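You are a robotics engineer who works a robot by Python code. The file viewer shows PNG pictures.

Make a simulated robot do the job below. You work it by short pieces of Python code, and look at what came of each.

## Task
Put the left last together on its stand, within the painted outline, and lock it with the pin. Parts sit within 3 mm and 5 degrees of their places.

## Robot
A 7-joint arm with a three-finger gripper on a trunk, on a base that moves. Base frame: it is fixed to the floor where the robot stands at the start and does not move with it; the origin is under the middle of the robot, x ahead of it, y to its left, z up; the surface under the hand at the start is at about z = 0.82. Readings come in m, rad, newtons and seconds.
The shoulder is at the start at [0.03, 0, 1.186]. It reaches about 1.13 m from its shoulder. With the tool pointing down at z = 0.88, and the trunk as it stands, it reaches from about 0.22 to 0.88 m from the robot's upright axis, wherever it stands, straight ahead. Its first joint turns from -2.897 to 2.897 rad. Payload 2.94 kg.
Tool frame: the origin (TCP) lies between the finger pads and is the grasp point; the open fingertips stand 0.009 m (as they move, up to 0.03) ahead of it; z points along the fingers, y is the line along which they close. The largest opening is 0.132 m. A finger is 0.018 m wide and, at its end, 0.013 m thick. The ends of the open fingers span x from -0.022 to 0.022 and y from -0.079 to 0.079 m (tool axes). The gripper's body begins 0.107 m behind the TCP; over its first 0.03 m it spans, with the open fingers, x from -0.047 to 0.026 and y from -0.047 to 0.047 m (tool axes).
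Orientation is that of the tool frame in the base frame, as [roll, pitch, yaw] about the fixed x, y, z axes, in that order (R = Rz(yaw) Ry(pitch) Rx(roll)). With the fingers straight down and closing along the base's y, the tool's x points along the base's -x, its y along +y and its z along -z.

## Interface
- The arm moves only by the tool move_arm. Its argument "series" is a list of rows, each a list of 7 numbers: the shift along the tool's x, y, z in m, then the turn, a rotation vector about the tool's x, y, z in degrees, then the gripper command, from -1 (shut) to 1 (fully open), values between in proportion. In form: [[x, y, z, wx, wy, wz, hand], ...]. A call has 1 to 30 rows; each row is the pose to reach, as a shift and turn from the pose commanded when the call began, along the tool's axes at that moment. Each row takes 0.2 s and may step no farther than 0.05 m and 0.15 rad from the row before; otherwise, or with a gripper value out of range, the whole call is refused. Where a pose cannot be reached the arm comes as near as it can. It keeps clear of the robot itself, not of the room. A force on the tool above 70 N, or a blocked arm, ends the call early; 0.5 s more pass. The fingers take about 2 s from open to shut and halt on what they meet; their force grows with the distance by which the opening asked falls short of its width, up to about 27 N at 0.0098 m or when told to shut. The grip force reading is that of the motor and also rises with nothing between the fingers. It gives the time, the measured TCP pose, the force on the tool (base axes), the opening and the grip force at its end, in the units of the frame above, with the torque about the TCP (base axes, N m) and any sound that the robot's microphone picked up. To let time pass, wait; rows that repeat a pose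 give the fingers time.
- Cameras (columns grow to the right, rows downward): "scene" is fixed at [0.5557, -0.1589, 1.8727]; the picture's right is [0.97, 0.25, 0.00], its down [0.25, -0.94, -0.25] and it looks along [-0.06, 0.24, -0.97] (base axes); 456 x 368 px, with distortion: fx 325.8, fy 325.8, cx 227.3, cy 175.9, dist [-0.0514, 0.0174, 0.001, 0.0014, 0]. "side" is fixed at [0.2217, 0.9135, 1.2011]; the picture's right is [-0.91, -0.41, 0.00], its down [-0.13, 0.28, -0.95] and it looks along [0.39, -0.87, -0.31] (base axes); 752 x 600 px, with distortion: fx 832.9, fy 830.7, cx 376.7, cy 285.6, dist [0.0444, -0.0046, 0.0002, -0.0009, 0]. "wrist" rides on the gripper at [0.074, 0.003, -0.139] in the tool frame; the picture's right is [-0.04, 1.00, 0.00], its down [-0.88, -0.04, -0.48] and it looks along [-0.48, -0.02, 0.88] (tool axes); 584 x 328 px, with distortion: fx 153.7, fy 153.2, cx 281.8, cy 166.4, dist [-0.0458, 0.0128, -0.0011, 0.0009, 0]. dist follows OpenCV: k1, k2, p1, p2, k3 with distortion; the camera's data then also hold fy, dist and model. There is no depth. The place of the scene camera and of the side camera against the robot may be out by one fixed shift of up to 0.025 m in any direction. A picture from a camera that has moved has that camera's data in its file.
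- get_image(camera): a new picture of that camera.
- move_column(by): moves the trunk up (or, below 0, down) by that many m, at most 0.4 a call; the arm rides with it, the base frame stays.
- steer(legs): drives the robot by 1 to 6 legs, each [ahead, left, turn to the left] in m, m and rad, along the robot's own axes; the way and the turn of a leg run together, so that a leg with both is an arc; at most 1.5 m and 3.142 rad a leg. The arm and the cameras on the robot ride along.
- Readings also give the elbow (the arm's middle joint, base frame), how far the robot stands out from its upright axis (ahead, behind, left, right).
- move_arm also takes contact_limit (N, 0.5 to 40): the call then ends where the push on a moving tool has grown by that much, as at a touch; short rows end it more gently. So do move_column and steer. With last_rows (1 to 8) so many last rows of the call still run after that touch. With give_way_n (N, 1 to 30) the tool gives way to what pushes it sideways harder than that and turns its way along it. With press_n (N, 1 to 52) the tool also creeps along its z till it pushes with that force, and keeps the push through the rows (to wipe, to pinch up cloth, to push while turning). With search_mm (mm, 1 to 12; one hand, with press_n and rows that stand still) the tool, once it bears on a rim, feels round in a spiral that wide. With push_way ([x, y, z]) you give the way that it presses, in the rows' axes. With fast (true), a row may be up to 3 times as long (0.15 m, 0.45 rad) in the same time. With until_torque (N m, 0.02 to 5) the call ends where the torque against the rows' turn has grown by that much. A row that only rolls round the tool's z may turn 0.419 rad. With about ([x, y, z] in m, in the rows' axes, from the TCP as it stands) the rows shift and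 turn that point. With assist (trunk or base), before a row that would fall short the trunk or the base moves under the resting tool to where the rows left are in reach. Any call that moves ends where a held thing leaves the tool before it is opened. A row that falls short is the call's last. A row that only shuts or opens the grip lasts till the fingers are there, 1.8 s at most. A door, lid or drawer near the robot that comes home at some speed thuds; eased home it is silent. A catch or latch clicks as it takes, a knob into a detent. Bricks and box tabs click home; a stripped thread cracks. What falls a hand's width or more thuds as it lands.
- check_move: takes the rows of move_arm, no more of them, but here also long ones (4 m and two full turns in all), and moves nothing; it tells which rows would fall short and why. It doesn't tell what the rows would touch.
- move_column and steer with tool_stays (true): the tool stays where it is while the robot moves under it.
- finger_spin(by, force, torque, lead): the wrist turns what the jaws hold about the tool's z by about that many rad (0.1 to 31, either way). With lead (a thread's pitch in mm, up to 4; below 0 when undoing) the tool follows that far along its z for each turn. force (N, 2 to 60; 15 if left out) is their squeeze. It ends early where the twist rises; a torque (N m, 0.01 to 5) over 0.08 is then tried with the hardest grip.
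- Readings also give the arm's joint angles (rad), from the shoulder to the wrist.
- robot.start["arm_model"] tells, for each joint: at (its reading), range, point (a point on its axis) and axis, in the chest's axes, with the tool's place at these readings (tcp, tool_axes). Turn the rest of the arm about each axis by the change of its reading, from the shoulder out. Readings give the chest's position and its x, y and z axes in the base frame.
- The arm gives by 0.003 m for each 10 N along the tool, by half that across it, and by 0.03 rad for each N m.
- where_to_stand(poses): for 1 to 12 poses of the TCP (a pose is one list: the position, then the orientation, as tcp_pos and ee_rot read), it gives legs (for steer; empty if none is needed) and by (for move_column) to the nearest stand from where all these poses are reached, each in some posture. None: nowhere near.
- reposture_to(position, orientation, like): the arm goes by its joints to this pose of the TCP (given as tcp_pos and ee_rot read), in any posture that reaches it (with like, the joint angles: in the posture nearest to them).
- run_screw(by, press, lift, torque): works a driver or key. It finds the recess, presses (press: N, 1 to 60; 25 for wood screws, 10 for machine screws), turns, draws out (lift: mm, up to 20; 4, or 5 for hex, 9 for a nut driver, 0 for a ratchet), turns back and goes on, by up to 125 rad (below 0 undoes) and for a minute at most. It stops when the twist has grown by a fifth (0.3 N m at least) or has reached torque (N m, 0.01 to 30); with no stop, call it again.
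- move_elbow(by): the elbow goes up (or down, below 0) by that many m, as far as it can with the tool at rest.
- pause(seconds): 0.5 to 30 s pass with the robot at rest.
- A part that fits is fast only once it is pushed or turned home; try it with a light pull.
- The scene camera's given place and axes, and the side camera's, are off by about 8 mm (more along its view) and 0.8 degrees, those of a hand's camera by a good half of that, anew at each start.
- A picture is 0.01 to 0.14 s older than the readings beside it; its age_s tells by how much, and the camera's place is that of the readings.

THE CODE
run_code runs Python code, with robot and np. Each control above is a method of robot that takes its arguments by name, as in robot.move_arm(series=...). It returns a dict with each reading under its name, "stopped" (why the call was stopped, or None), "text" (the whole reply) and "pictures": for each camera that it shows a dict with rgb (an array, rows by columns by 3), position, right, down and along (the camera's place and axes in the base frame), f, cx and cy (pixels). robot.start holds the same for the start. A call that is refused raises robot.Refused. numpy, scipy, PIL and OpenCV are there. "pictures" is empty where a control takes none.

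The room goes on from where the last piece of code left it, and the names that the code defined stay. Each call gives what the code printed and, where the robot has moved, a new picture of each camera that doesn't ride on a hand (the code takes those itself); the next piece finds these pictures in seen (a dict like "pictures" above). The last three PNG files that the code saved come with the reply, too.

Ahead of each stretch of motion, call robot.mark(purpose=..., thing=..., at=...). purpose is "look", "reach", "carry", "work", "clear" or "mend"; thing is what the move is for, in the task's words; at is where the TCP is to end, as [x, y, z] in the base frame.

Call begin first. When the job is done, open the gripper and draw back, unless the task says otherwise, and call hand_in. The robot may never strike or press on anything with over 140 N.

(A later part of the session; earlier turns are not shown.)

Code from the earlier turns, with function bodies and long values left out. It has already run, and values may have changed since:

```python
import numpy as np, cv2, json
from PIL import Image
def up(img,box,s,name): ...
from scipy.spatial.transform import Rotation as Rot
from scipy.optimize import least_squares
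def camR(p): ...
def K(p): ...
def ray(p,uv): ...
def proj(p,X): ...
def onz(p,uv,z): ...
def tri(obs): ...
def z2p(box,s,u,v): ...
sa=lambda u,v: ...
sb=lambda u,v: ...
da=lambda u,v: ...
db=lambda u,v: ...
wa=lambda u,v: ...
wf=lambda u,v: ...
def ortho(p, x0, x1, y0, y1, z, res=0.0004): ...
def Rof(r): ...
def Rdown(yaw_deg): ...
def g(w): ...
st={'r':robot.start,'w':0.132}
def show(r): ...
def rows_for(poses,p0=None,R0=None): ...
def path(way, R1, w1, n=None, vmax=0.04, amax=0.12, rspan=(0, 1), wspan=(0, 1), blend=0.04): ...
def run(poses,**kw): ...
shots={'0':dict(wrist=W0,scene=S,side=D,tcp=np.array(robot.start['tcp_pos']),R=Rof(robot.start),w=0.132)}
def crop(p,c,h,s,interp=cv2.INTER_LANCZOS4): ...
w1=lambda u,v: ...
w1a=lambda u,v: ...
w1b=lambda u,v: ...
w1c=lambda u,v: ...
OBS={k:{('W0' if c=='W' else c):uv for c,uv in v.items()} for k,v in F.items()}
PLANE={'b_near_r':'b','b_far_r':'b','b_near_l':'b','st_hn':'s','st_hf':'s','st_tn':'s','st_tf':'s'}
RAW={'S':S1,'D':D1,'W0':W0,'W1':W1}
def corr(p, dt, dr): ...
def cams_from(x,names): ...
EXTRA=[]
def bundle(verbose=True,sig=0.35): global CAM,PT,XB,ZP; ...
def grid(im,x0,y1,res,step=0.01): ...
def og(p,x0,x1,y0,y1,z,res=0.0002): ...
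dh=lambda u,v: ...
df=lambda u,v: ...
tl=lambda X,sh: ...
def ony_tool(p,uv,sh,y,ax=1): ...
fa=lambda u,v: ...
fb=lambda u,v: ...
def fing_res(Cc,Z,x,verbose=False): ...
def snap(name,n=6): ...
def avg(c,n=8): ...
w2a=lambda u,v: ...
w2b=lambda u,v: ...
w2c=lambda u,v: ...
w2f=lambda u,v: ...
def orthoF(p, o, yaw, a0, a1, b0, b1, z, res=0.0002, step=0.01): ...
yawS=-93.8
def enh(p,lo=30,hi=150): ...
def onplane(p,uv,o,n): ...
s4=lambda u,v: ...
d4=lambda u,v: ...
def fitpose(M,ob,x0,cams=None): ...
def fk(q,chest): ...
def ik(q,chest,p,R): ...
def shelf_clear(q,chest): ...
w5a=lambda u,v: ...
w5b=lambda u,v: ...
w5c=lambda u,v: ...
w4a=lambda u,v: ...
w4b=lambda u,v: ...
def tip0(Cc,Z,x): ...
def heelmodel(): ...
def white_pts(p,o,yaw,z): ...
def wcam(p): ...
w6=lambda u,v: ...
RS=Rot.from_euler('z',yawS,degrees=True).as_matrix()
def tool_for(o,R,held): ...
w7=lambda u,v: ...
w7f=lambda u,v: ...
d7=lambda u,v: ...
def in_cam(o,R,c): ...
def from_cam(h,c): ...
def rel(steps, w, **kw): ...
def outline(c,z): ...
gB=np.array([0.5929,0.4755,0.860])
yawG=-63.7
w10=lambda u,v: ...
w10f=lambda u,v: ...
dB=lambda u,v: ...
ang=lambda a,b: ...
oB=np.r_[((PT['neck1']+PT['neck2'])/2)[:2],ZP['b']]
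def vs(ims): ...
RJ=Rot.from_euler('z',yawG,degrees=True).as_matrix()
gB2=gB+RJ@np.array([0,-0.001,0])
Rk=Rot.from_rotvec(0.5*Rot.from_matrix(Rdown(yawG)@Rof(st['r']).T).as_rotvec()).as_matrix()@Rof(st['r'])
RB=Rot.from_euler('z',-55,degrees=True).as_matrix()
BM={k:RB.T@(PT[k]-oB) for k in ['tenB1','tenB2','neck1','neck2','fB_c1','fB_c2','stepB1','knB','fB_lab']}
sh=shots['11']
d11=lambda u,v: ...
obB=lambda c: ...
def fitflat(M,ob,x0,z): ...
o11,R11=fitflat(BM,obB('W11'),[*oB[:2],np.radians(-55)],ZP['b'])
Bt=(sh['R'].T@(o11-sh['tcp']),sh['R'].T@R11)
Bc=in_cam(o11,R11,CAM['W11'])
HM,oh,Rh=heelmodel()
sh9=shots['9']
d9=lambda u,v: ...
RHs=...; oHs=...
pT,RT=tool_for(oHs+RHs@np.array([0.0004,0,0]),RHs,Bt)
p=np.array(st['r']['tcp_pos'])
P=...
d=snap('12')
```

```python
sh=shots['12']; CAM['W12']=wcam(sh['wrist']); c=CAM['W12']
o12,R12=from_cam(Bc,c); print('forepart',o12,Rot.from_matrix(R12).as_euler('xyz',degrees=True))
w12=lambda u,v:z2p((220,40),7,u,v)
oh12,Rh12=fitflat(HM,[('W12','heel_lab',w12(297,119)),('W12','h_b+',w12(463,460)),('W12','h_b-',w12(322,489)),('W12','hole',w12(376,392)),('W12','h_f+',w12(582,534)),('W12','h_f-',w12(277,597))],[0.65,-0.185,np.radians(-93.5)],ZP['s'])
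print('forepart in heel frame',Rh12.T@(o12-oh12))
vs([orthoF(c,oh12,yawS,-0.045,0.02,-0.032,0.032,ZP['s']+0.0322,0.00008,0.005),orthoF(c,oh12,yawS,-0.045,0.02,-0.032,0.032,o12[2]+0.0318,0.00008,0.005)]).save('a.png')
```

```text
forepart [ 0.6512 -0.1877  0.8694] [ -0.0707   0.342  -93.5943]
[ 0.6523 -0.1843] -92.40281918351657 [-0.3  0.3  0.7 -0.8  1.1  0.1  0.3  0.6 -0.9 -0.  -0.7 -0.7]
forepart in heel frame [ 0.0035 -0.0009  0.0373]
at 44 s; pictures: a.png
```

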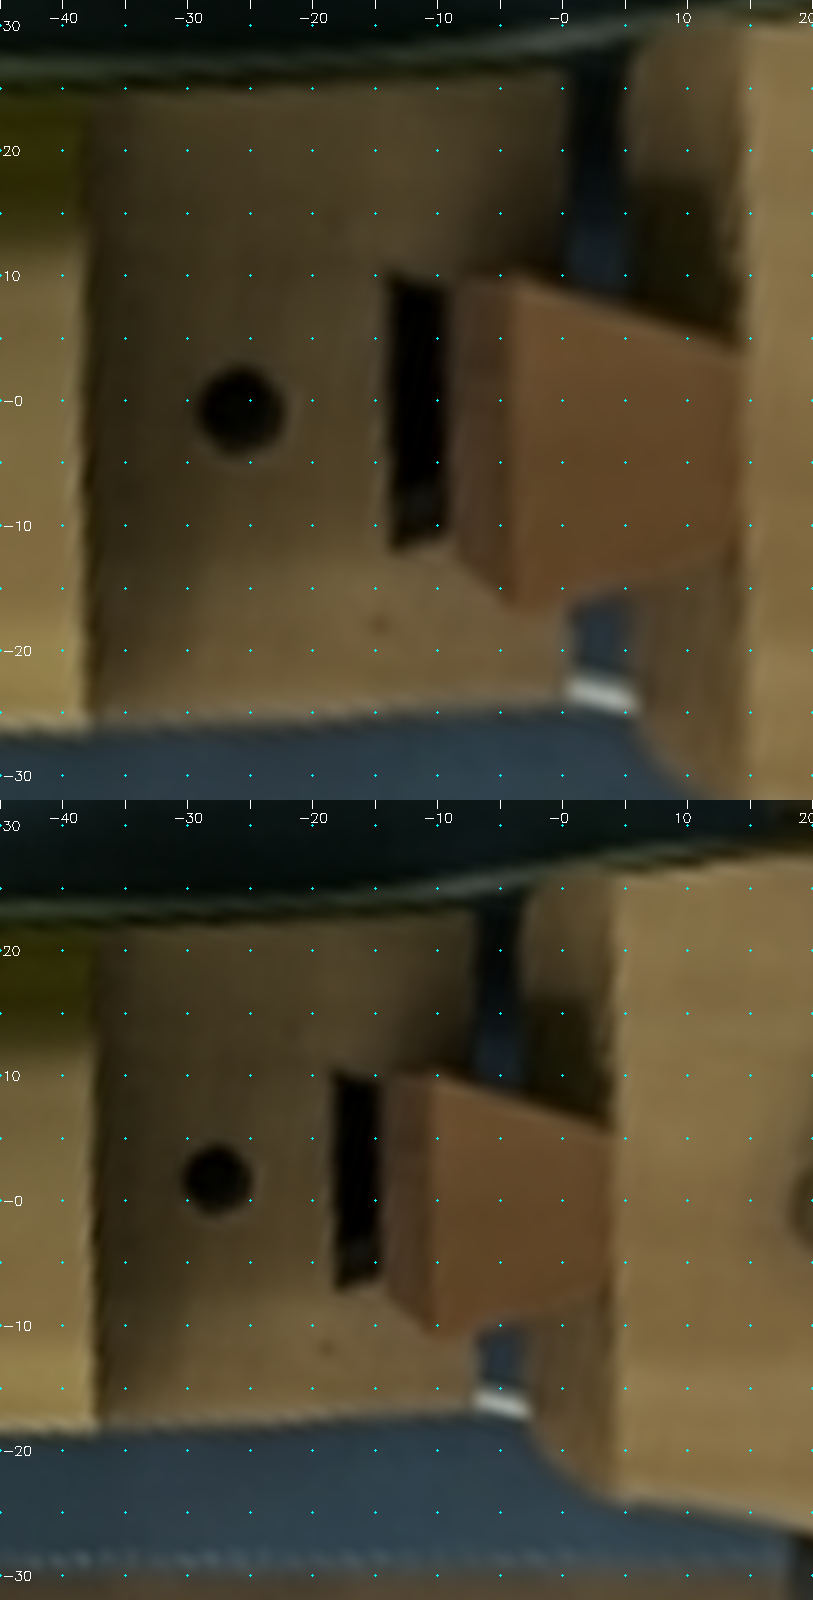

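```python
dl=RS@np.array([-0.0033,-0.0005,0])+[0,0,-0.0025]
r=rel([dl*0.6,dl,dl],0)
def wsnap(name):
    d={'wrist':avg('wrist',6)}; d.update(tcp=np.array(st['r']['tcp_pos']),R=Rof(st['r']),w=st['r']['width']); shots[name]=d; CAM['W'+name]=wcam(d['wrist']); return CAM['W'+name]
c=wsnap('13'); o13,R13=from_cam(Bc,c); print('forepart',o13,Rot.from_matrix(R13).as_euler('xyz',degrees=True))
a=orthoF(c,oh12,yawS,-0.045,0.02,-0.032,0.032,ZP['s']+0.0322,0.00008,0.005); a=np.clip(a.astype(float)*1.5,0,255).astype(np.uint8)
vs([a,orthoF(c,oh12,yawS,-0.045,0.02,-0.032,0.032,o13[2]+0.0318,0.00008,0.005)]).save('a.png')
```

```text
t 44.4 tcp [ 0.6502 -0.2254  0.897 ] yaw -102.48 zaxis [-0.0031  0.0027 -1.    ] F [-0.1, 0.3, -0.9] T [0.0, 0.04, -0.02] w 0.0643 gf 26.0 stopped None
forepart [ 0.6523 -0.1838  0.8667] [ -0.0965   0.3165 -93.546 ]
at 44 s; pictures: scene, side, a.png
```

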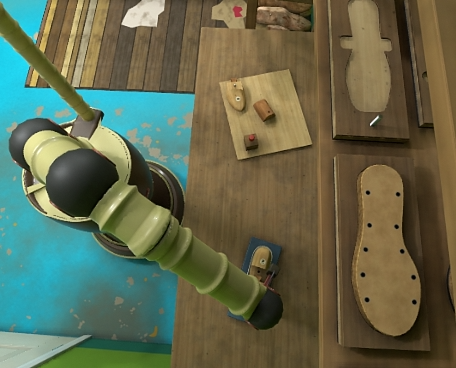

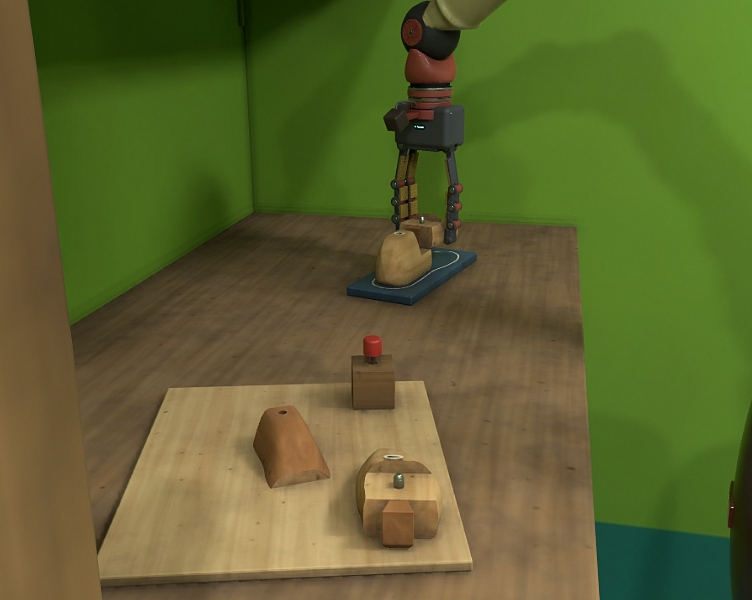

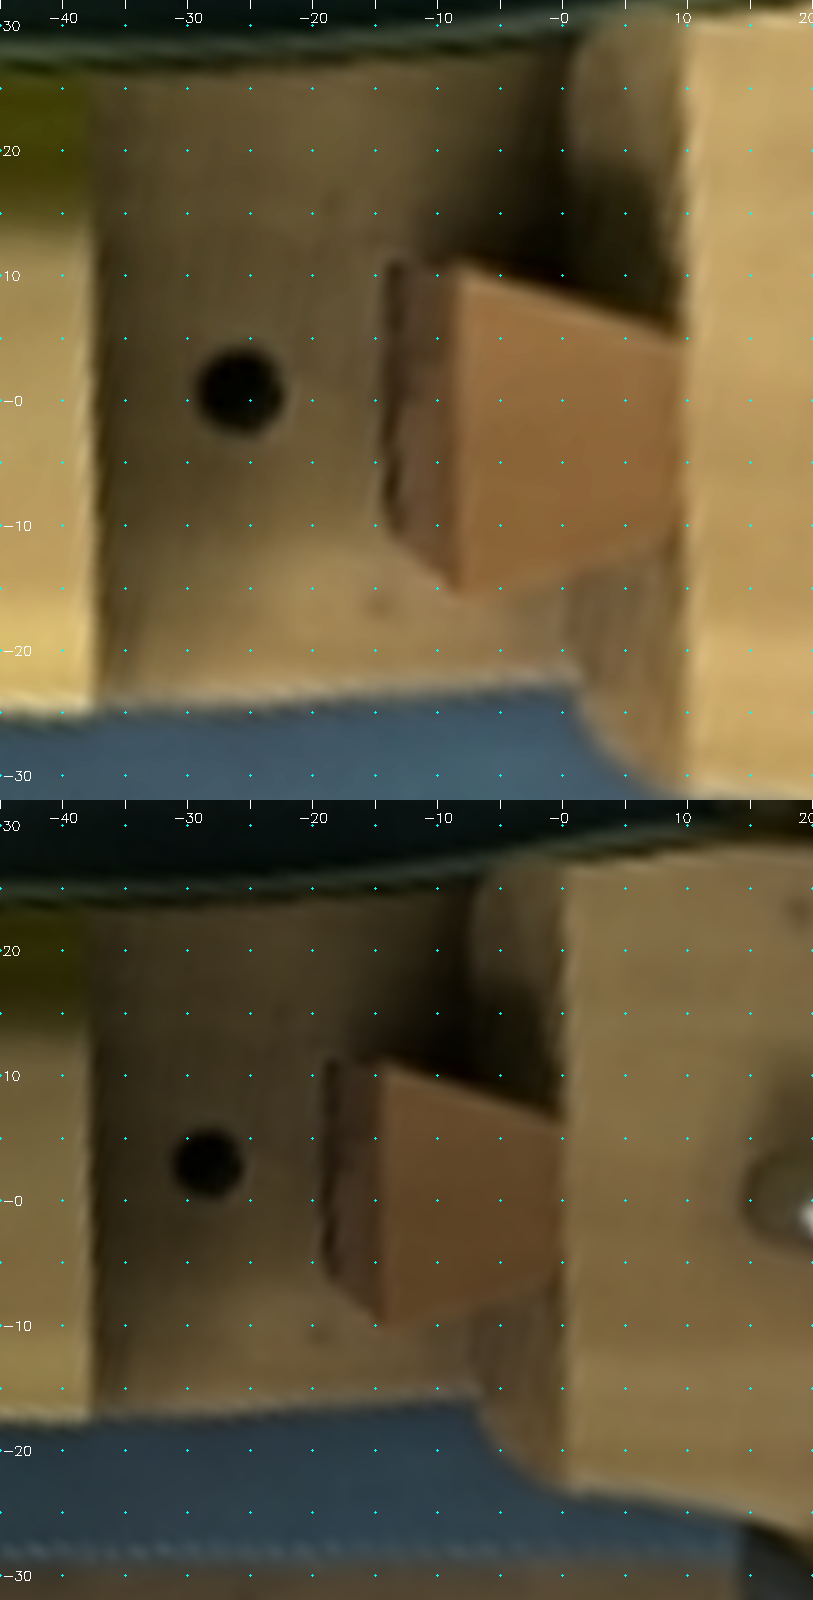

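```python
dl=RS@np.array([0.0007,0,0])
steps=[dl+[0,0,-0.001]]+[dl+[0,0,-z] for z in np.linspace(0.004,0.038,9)]
r=rel(steps,0,contact_limit=10)
d=snap('14')
up(d['side']['rgb'],(335,190,495,315),7,'b.png')
up(d['wrist']['rgb'],(220,20,360,220),6,'c.png')
```

```text
t 47.3 tcp [ 0.6512 -0.2258  0.8648] yaw -102.48 zaxis [-0.0031  0.0027 -1.    ] F [1.0, -0.4, 0.3] T [0.0, 0.04, 0.01] w 0.0643 gf 26.3 stopped stopped in row 10: the force on the tool changed by as much as was asked; the commanded pose now lies on the row's line, as far along as the tool got
at 47 s; pictures: scene, side, b.png, c.png
```

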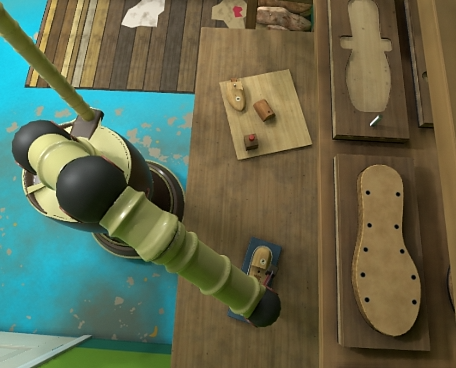

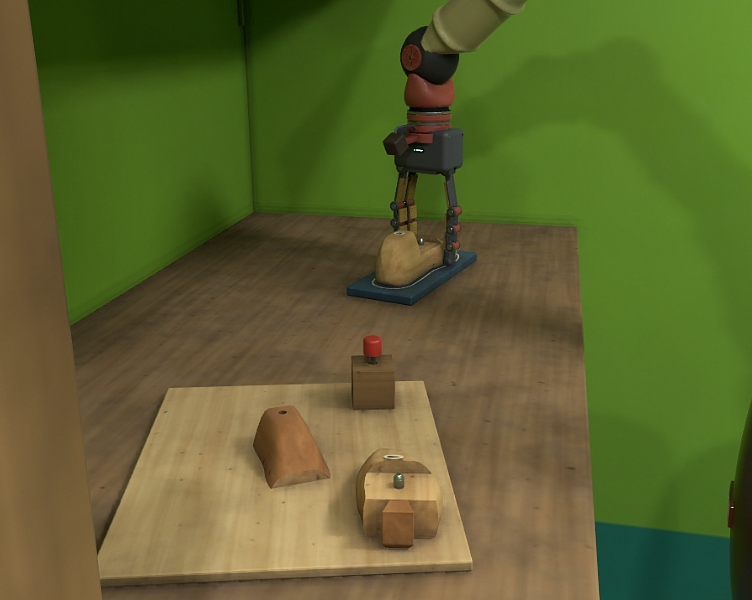

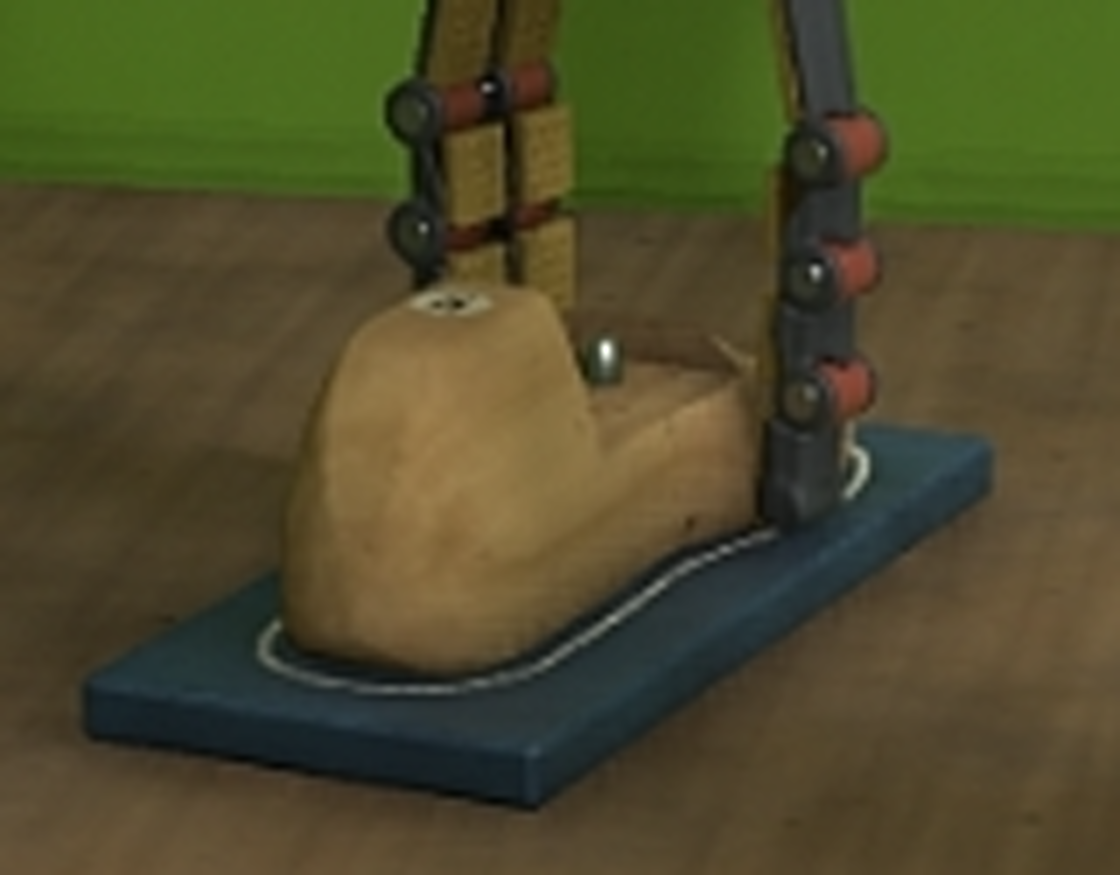

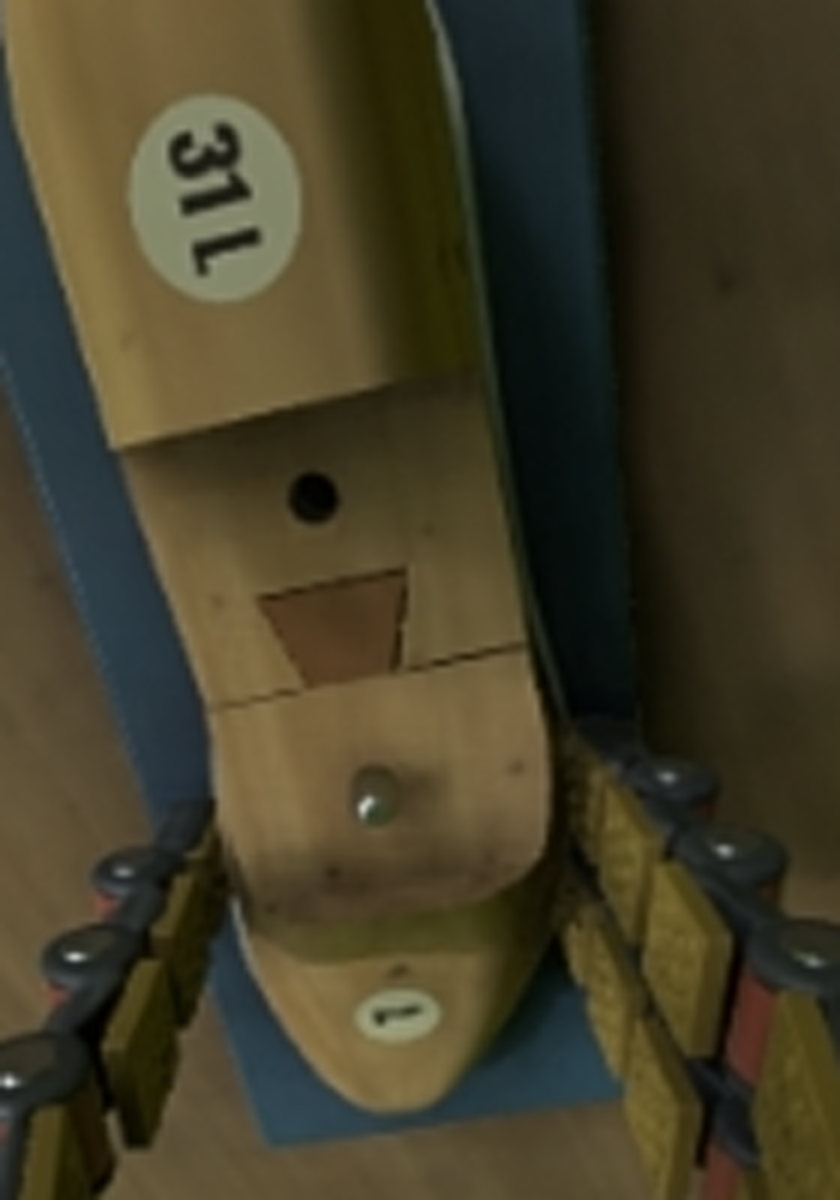

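```python
robot.mark(purpose='clear',thing='left forepart of the last',at=[0.651,-0.226,0.938])
r=rel([np.zeros(3)],0.082)
c15=wsnap('15')
yawI=132.8; gI=np.array([0.5596,0.3616,0.8595])
robot.mark(purpose='reach',thing='instep block of the last',at=[float(x) for x in gI])
p=np.array(st['r']['tcp_pos'])
P=path([[p[0],p[1],0.94],[0.572,0.30,0.94],gI+[0,0,0.048]],Rdown(yawI-180),0.074,vmax=0.043,rspan=(0.12,0.9),wspan=(0.3,0.6),blend=0.035); print(len(P))
r=run(P); print('clear',shelf_clear(r['joint angles'],np.array(r['chest position'])))
d=snap('16')
up(d['side']['rgb'],(335,190,495,315),7,'b.png')
up(d['wrist']['rgb'],(220,70,360,220),8,'c.png')
up(d['side']['rgb'],(230,380,350,500),9,'a.png')
```

```text
t 48.1 tcp [ 0.6499 -0.2259  0.8632] yaw -102.48 zaxis [-0.0041  0.0029 -1.    ] F [1.0, -0.5, -0.2] T [0.06, 0.01, 0.0] w 0.0823 gf 0.3 stopped None
21
t 53.3 tcp [0.5606 0.3596 0.9062] yaw -47.25 zaxis [ 0.0039 -0.0019 -1.    ] F [-0.4, -0.1, -0.3] T [-0.02, 0.02, -0.01] w 0.0745 gf 0.0 stopped None
clear 0.06876756803943371
at 53 s; pictures: scene, side, b.png, c.png, a.png
```

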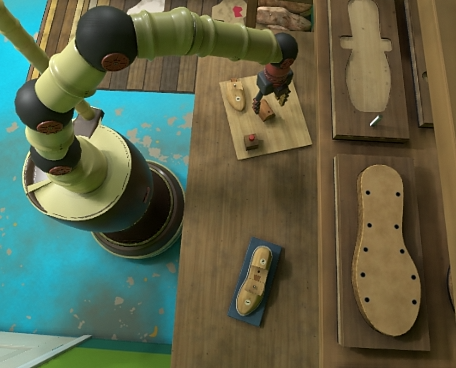

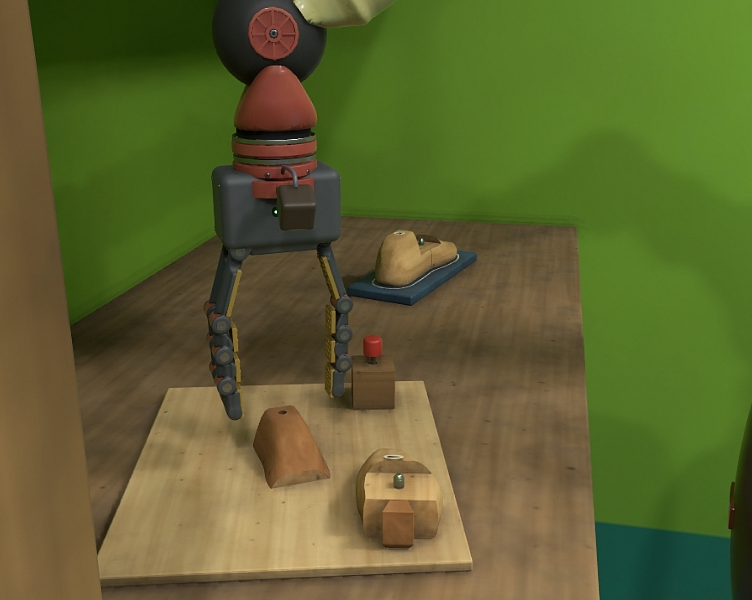

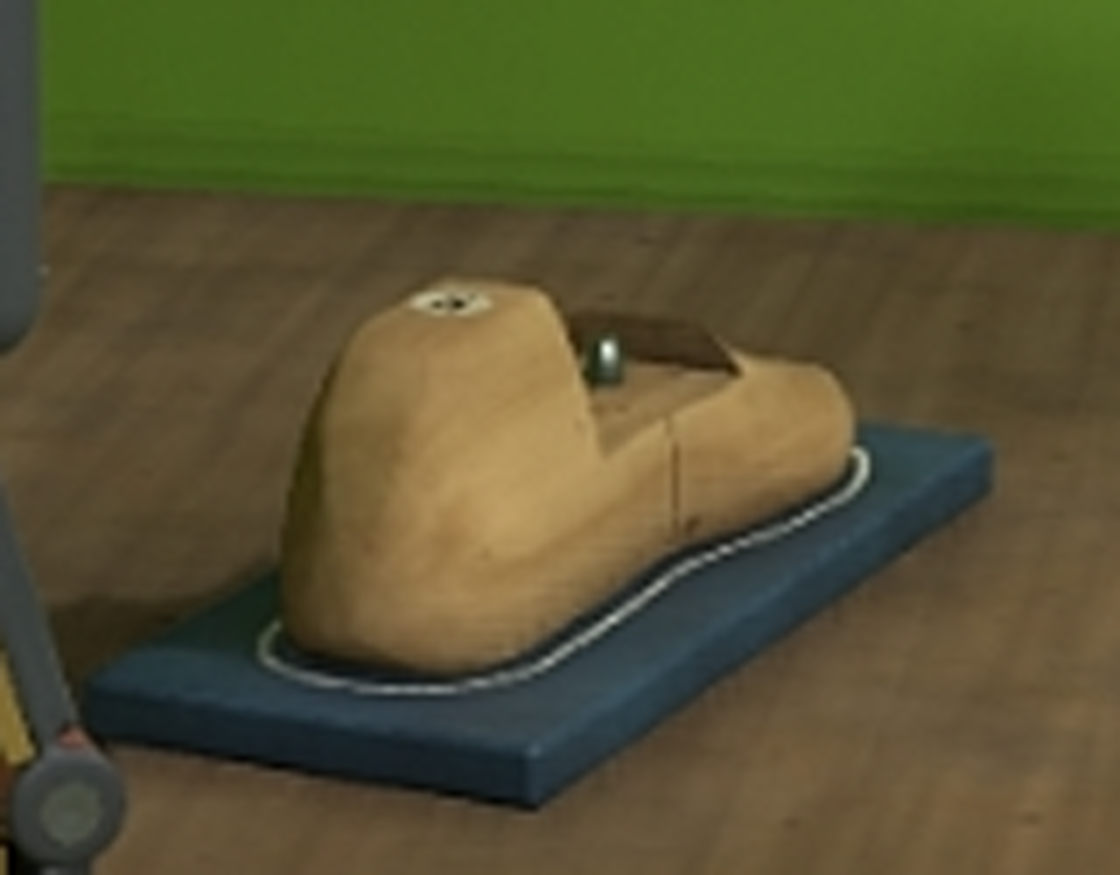

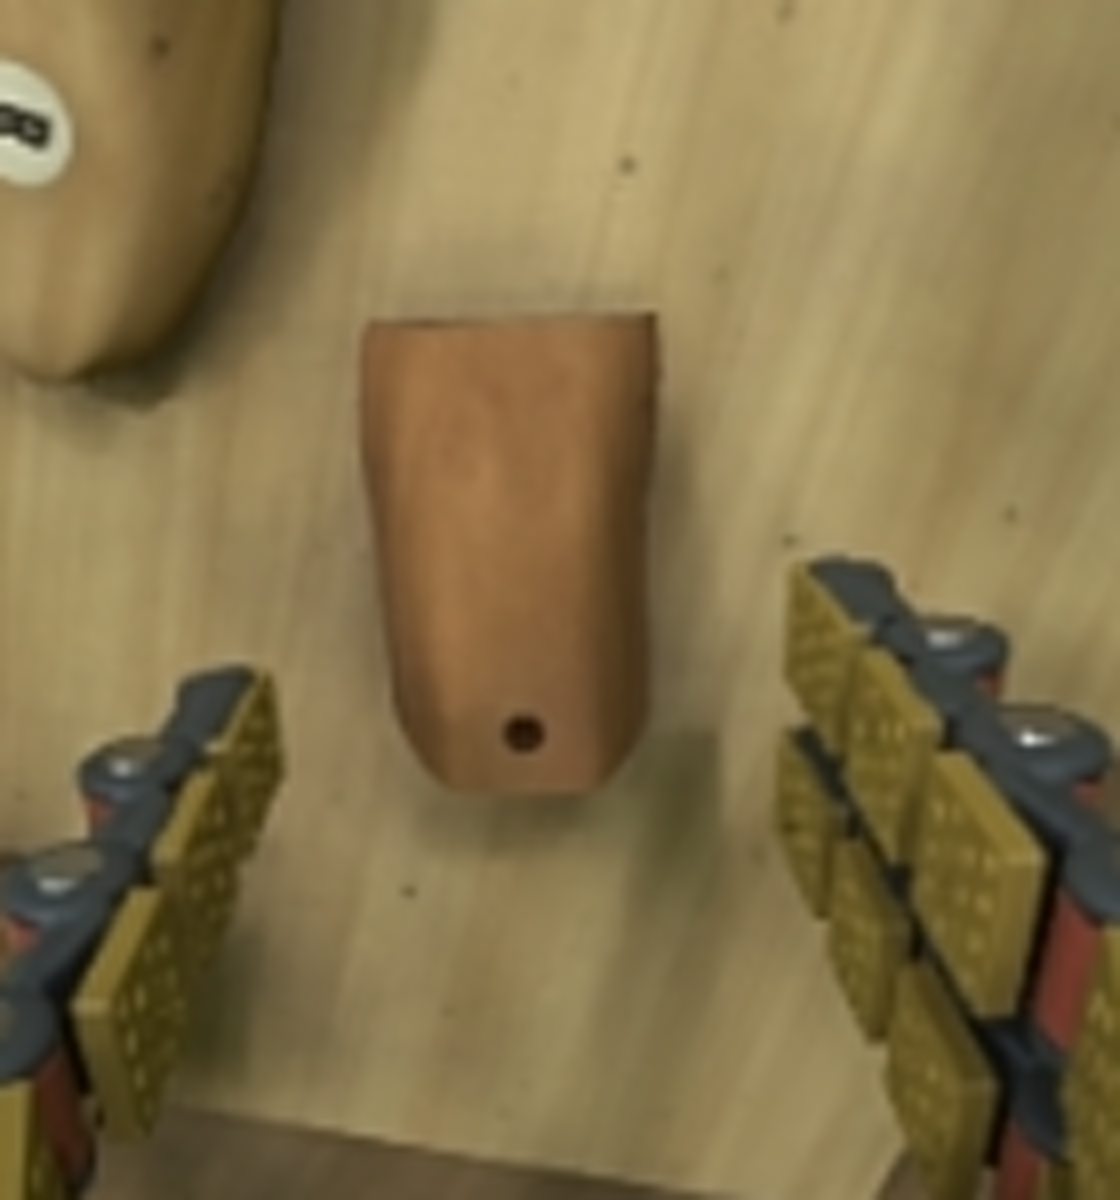

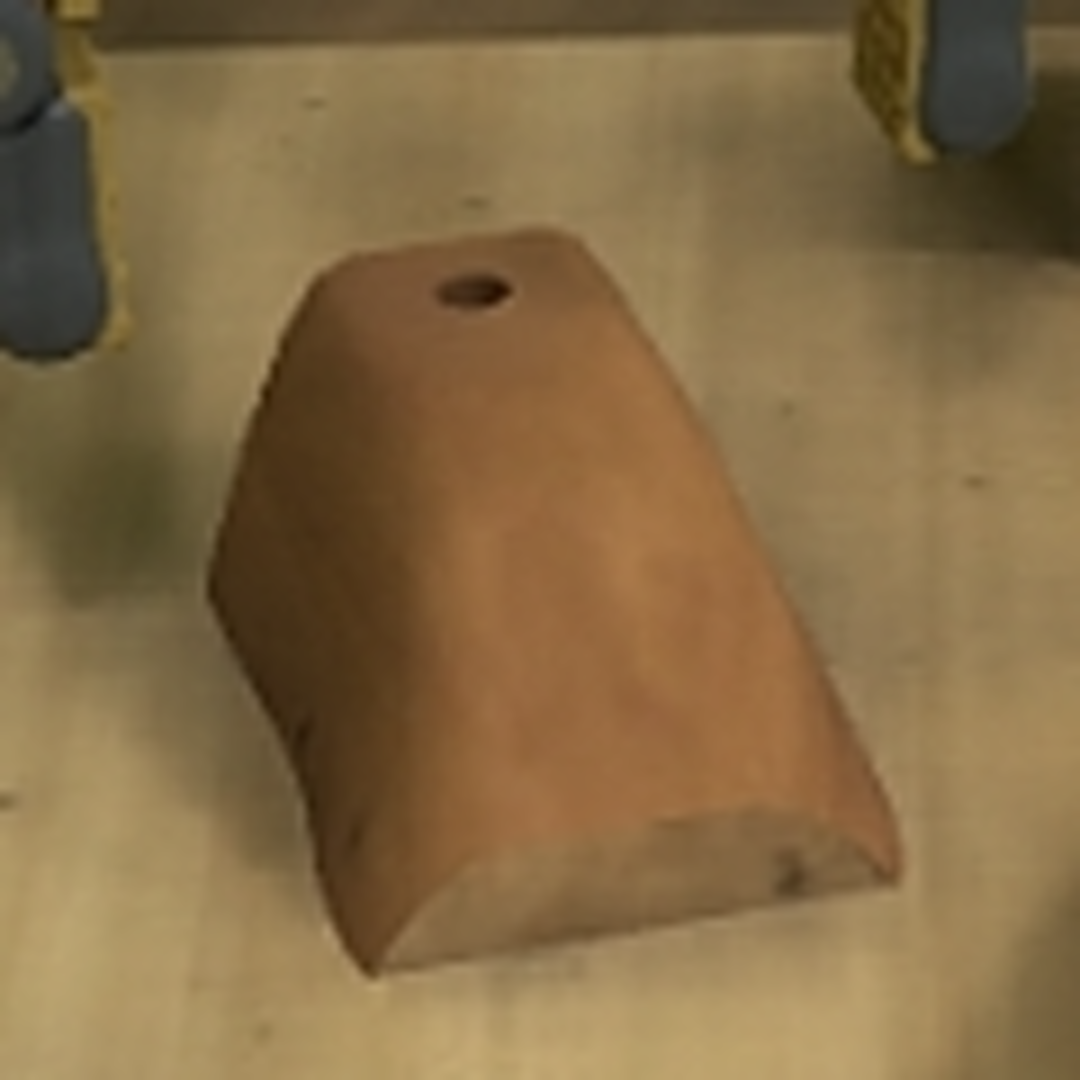

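```python
sh=shots['16']; RAW['W16']=sh['wrist']
w16=lambda u,v:z2p((220,70),8,u,v); d16=lambda u,v:z2p((230,380),9,u,v)
OBS['inst_hole']['W16']=w16(523,733); OBS['inst_hole']['D']=d16(474,291); OBS['k3']['W16']=w16(627,164); OBS['k6']['W16']=w16(789,541); OBS['k7']['W16']=w16(409,890)
OBS['k7']['D']=d16(476,203); OBS['in_r2']['D']=d16(207,592); OBS['in_r2']['W10']=w10(277,1030)
OBS['in_f1']=dict(D=d16(901,884),W16=w16(366,322),W2=w2b(585,126),W4=w4a(484,122)); OBS['in_f2']=dict(D=d16(371,978),W16=w16(657,312)); PLANE['in_f1']='b';PLANE['in_f2']='b'
import re
src=open(__file__).read() if False else None
def bundle(verbose=False,sig=0.35,ps=0.0008):
    global CAM,PT,XB,ZP
    names=list(RAW); nw=len(names)-2; nc=21+6*nw
    keys=[k for k in OBS if len(OBS[k])>=2]; planes=['t','b','s']
    C0={n:CAM.get(n,corr(RAW[n],XB[:3],XB[3:6])) for n in names}
    X0=np.array([tri([(C0[c],uv) for c,uv in OBS[k].items()])[0] for k in keys])
    x0=np.r_[XB[:21],np.zeros(nc-21),[0.82,0.829,0.832],X0.ravel()]
    pri=np.r_[[.003,.003,.004],[.005]*3,[.005,.005,.008],[.009]*3,[.005,.005,.008],[.009]*3,[.012]*3,([ps]*3+[.0012]*3)*nw]
    idx={n:([i for i,k in enumerate(keys) if n in OBS[k]],np.array([OBS[k][n] for k in keys if n in OBS[k]])) for n in names}
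    pl=[(i,planes.index(PLANE[k])) for i,k in enumerate(keys) if k in PLANE]
    def f(x):
        Cc=cams_from(x,names); Z=x[nc:nc+3]; X=x[nc+3:].reshape(-1,3)
        r=[x[:nc]/pri,(Z-[0.82,0.83,0.835])/0.02]
        for n in names:
            ii,uv=idx[n]
            if len(ii): r.append(((proj(Cc[n],X[ii])-uv)/(sig*(1.5 if n=='D' else 1))).ravel())
        r.append(np.array([(X[i,2]-Z[j])/0.0002 for i,j in pl]))
        for e in EXTRA: r.append(e(Cc,Z,x))
        return np.concatenate(r)
    s=least_squares(f,x0,loss='soft_l1',f_scale=2.0,x_scale=0.001)
    XB=s.x; CAM.update(cams_from(s.x,names)); ZP=dict(zip(planes,s.x[nc:nc+3])); PT=dict(zip(keys,s.x[nc+3:].reshape(-1,3)))
    print('cost',s.cost,'wrist',XB[:3],np.degrees(XB[3:6]),ZP)
    print({n:np.round((CAM[n]['position']-wcam(RAW[n])['position'])*1000,1).tolist() for n in names[2:]})
bundle()
for k in ['inst_hole','in_r1','in_r2','in_f1','in_f2','k3','k6','k7']: print(k,PT[k],{c:tuple(np.round(proj(CAM[c],PT[k])-uv,1).tolist()) for c,uv in OBS[k].items()})
print(ang('in_r1','in_r2')+180,ang('in_f1','in_f2')+180)
oI=np.r_[((PT['in_r1']+PT['in_r2'])/2)[:2],ZP['b']]; print(oI)
# fingertip height from the side camera
for uv,y,x in [(d16(48,358),0.0372+0.007,0.022),(d16(972,152),-0.0372-0.007,0.009)]:
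    t=ony_tool(CAM['D'],uv,sh,x,ax=0); print('tip',t,(sh['tcp']+sh['R']@t)[2]-ZP['b'])
vs([orthoF(CAM['W16'],oI,yawI,-0.015,0.085,-0.035,0.035,ZP['b']+0.0005,0.0001),orthoF(CAM['W16'],oI,yawI,-0.015,0.085,-0.035,0.035,PT['inst_hole'][2],0.0001)]).save('a.png')
```

```text
cost 186.47207091330637 wrist [-0.0045 -0.0042 -0.002 ] [-0.1391 -0.1146 -0.1494] {'t': np.float64(0.82), 'b': np.float64(0.828925257535745), 's': np.float64(0.832021615740759)}
{'W0': [0.6, -0.3, 0.7], 'W1': [-0.1, -0.8, -0.5], 'W2': [-0.6, 0.1, -0.5], 'W4': [-0.3, 0.1, -0.1], 'W5': [-0.3, -0.4, -0.6], 'W7': [0.4, 0.5, 1.3], 'W10': [-0.0, -0.3, -0.1], 'W16': [1.0, 0.4, 0.0]}
inst_hole [0.5688 0.3516 0.8626] {'S': (-0.2, 0.1), 'D': (0.0, 0.2), 'W0': (-0.1, -0.1), 'W1': (0.1, 0.2), 'W2': (-0.1, -0.0), 'W5': (-0.1, -0.1), 'W4': (0.2, 0.0), 'W10': (0.3, 0.2), 'W16': (0.1, -0.1)}
in_r1 [0.5585 0.3269 0.8289] {'W2': (0.2, 0.0), 'W4': (0.0, -0.2), 'W5': (-0.1, 0.2)}
in_r2 [0.5943 0.3604 0.829 ] {'W5': (0.0, 0.1), 'D': (0.5, 0.7), 'W10': (0.3, 0.1)}
in_f1 [0.5094 0.3809 0.8289] {'D': (0.0, -0.2), 'W16': (0.2, -0.2), 'W2': (0.1, -0.0), 'W4': (-0.4, 0.0)}
in_f2 [0.5454 0.4134 0.8289] {'D': (-0.2, -0.0), 'W16': (-0.1, -0.0)}
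k3 [0.5263 0.4266 0.8289] {'W1': (-0.0, 0.2), 'W2': (0.2, -0.3), 'W4': (-0.1, 0.1), 'W10': (0.1, 0.0), 'W16': (-0.0, 0.1)}
k6 [0.5916 0.4002 0.8289] {'W2': (0.1, -0.1), 'W4': (0.1, 0.0), 'W5': (-0.1, 0.0), 'W10': (0.2, 0.0), 'W16': (-0.0, 0.1)}
k7 [0.5871 0.2948 0.829 ] {'W4': (0.1, 0.5), 'W5': (0.1, 0.2), 'W16': (0.2, 0.2), 'D': (14.6, 13.6)}
133.10138595338066 132.04419290493212
[0.5764 0.3437 0.8289]
tip [0.022  0.046  0.0265] 0.050727595005400805
tip [ 0.009  -0.043   0.0267] 0.05044084034309515
at 53 s; pictures: a.png
```

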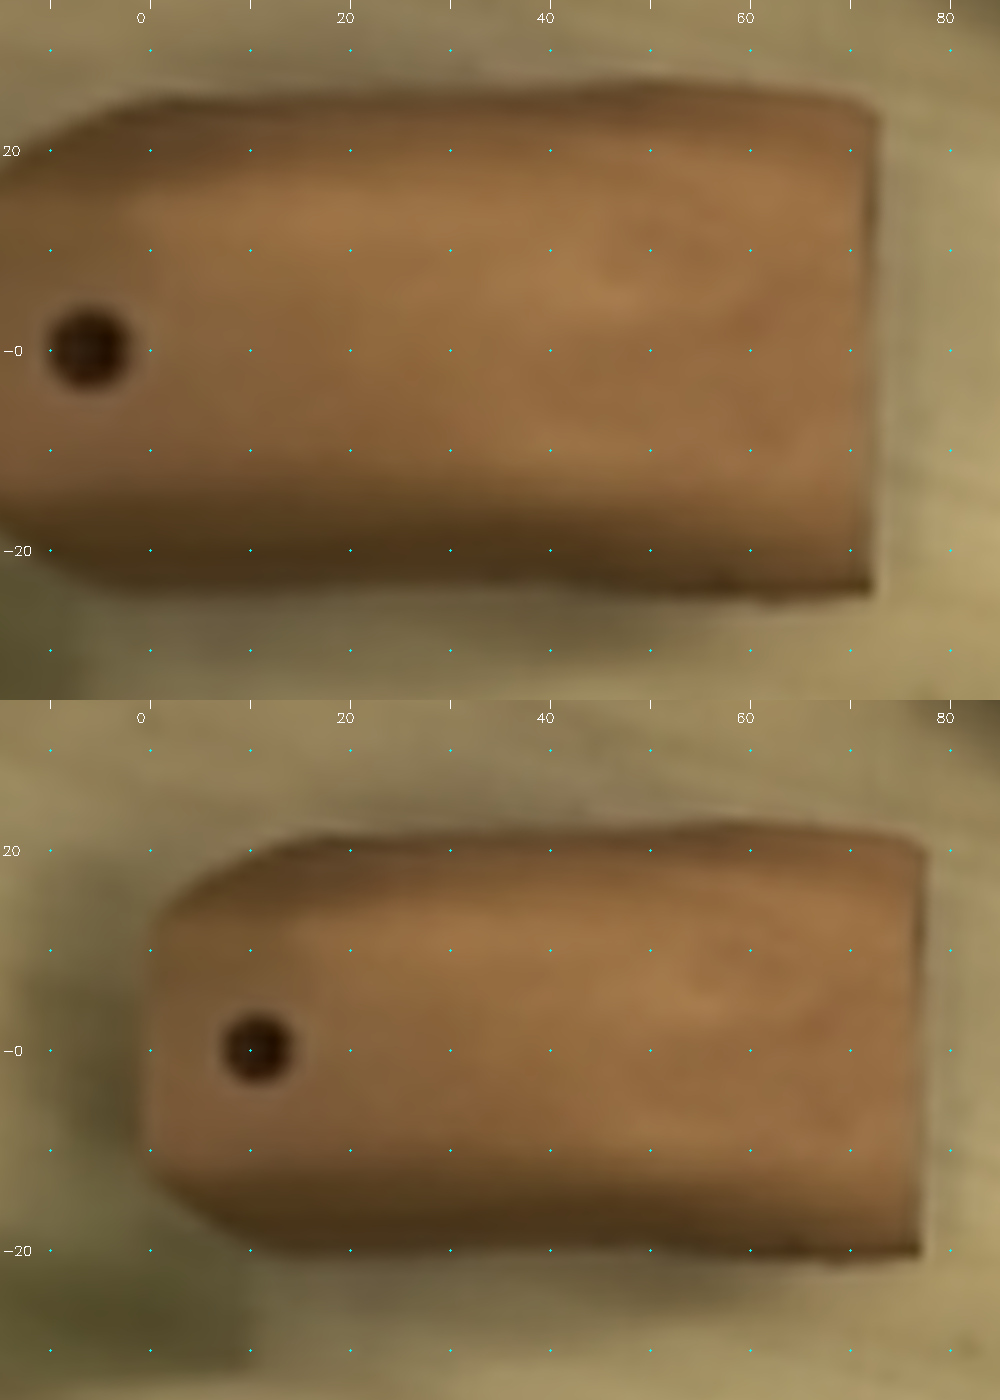

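```python
del OBS['k7']['D']
p=np.array(st['r']['tcp_pos']); tg=p+[-0.0027,0.0016,-0.0466]
Rk=Rot.from_euler('z',0.9,degrees=True).as_matrix()@Rof(st['r'])
robot.mark(purpose='reach',thing='instep block of the last',at=[float(x) for x in tg])
P=path([tg],Rk,0.064,n=6); P+=[(tg,Rk,0.0)]
r=run(P)
d=snap('17')
up(d['wrist']['rgb'],(220,70,360,220),8,'c.png')
up(d['side']['rgb'],(210,370,370,500),8,'a.png')
```

```text
t 55.9 tcp [0.5582 0.3642 0.861 ] yaw -46.39 zaxis [ 0.0023 -0.0061 -1.    ] F [2.0, 0.1, 2.0] T [0.07, -0.08, -0.03] w 0.0492 gf 25.3 stopped None
at 56 s; pictures: scene, side, c.png, a.png
```

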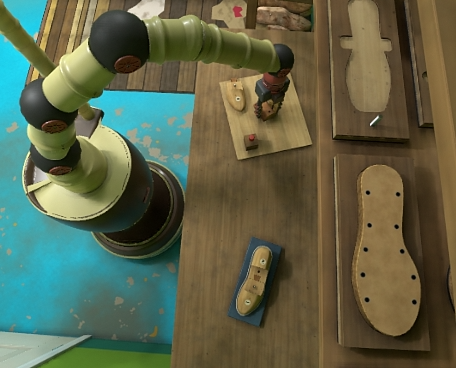

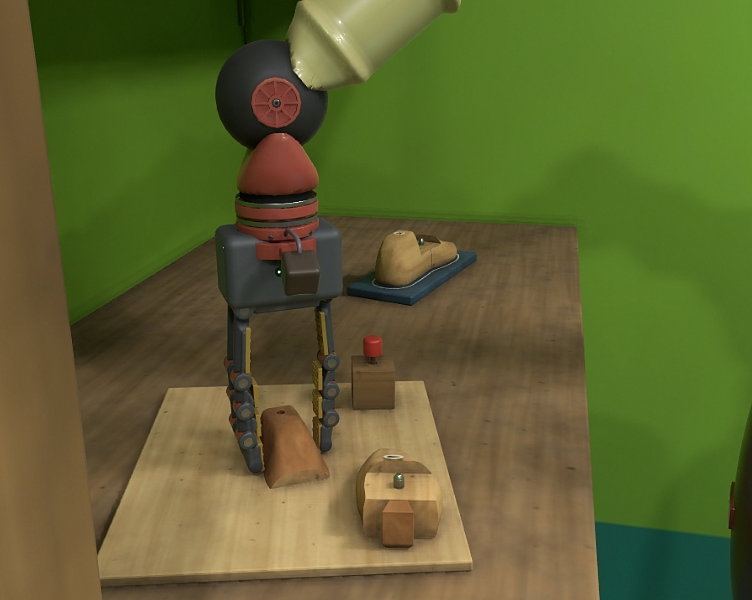

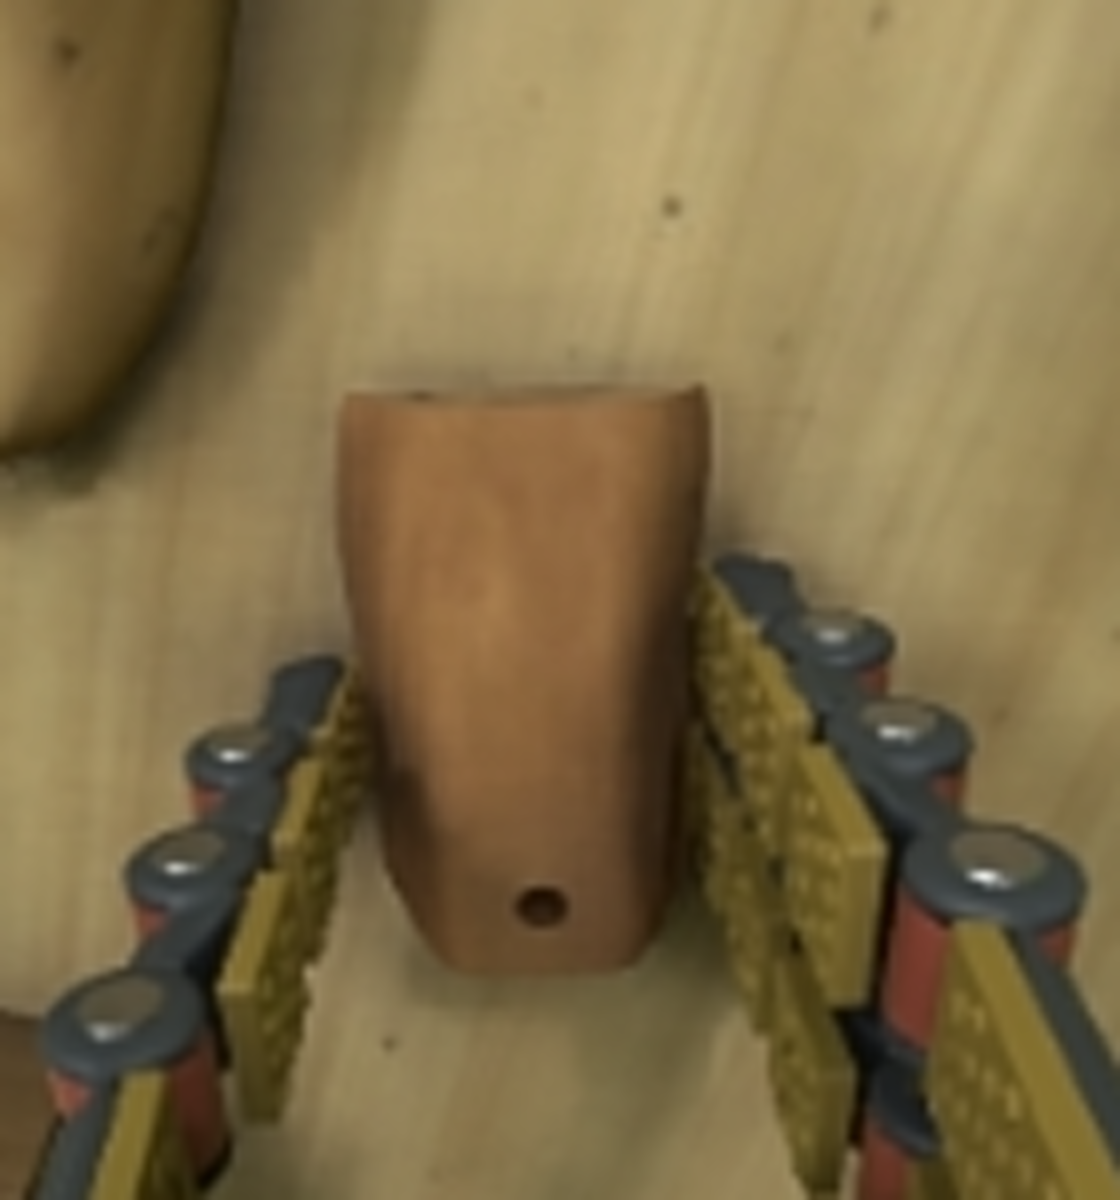

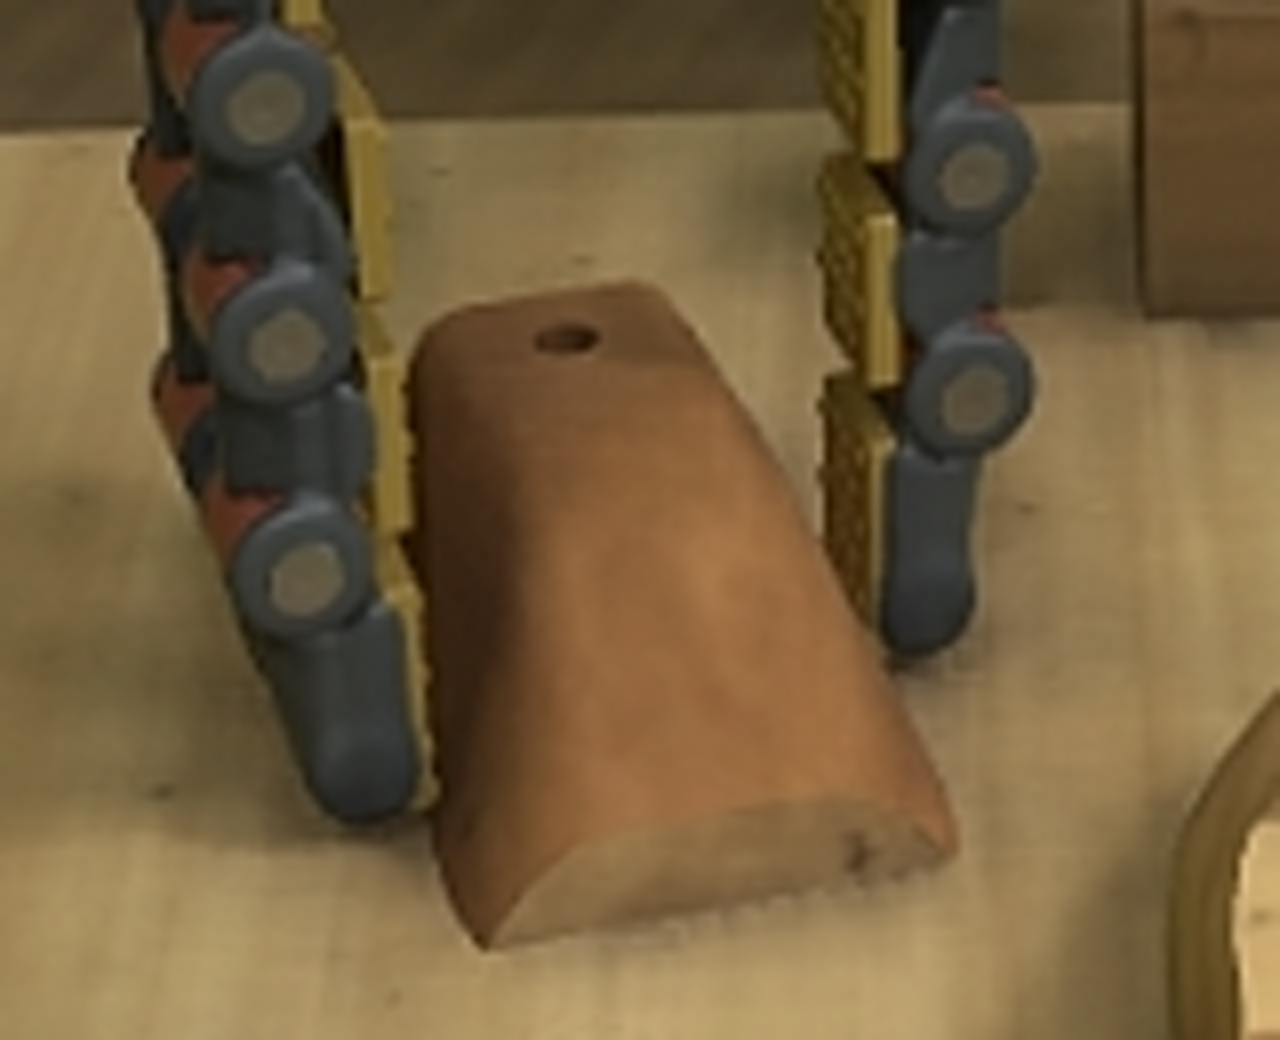

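```python
RI=Rot.from_euler('z',132.6,degrees=True).as_matrix()
oI=PT['inst_hole'].copy(); oI[2]=ZP['b']      # origin: under the pin hole
IM={k:RI.T@(PT[k]-oI) for k in ['inst_hole','in_r1','in_r2','in_f1','in_f2']}; print(IM)
sh=shots['17']; CAM['W17']=wcam(sh['wrist']); d17=lambda u,v:z2p((210,370),8,u,v)
o17,R17=fitpose(IM,[('W17','inst_hole',w16(541,906)),('W17','in_f1',w16(345,394)),('W17','in_f2',w16(703,384)),('D','inst_hole',d17(567,339)),('D','in_f1',d17(958,855)),('D','in_f2',d17(484,951))],np.r_[oI,0,0,np.radians(132.6)])
robot.mark(purpose='carry',thing='instep block, onto the dowel between heel and forepart',at=[0.6535,-0.173,0.896])
r=rel([[0,0,0.003],[0,0,0.009],[0,0,0.016],[0,0,0.02]],0)
d=snap('18')
a=cv2.resize(shots['17']['wrist']['rgb'][105:205,240:335],None,fx=7,fy=7,interpolation=cv2.INTER_CUBIC); b=cv2.resize(d['wrist']['rgb'][105:205,240:335],None,fx=7,fy=7,interpolation=cv2.INTER_CUBIC)
Image.fromarray(np.hstack([a,b])).save('c.png')
up(d['side']['rgb'],(210,350,370,480),8,'a.png')
```

```text
{'inst_hole': array([0.    , 0.    , 0.0337]), 'in_r1': array([-0.0112,  0.0243,  0.    ]), 'in_r2': array([-0.0108, -0.0247,  0.0001]), 'in_f1': array([0.0618, 0.0239, 0.    ]), 'in_f2': array([ 0.0613, -0.0245, -0.    ])}
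[0.5685 0.353  0.8297] [  1.4233  -0.3668 132.9277] [ 0.4  0.7  0.4 -0.1  0.8  0.1  0.3  0.1  0.3  0.   0.5  0.1]
t 57.0 tcp [0.5592 0.3643 0.8804] yaw -46.27 zaxis [-0.0006 -0.0075 -1.    ] F [-0.3, -0.7, 0.7] T [0.04, -0.01, 0.02] w 0.0492 gf 25.5 stopped None
at 57 s; pictures: scene, side, c.png, a.png
```

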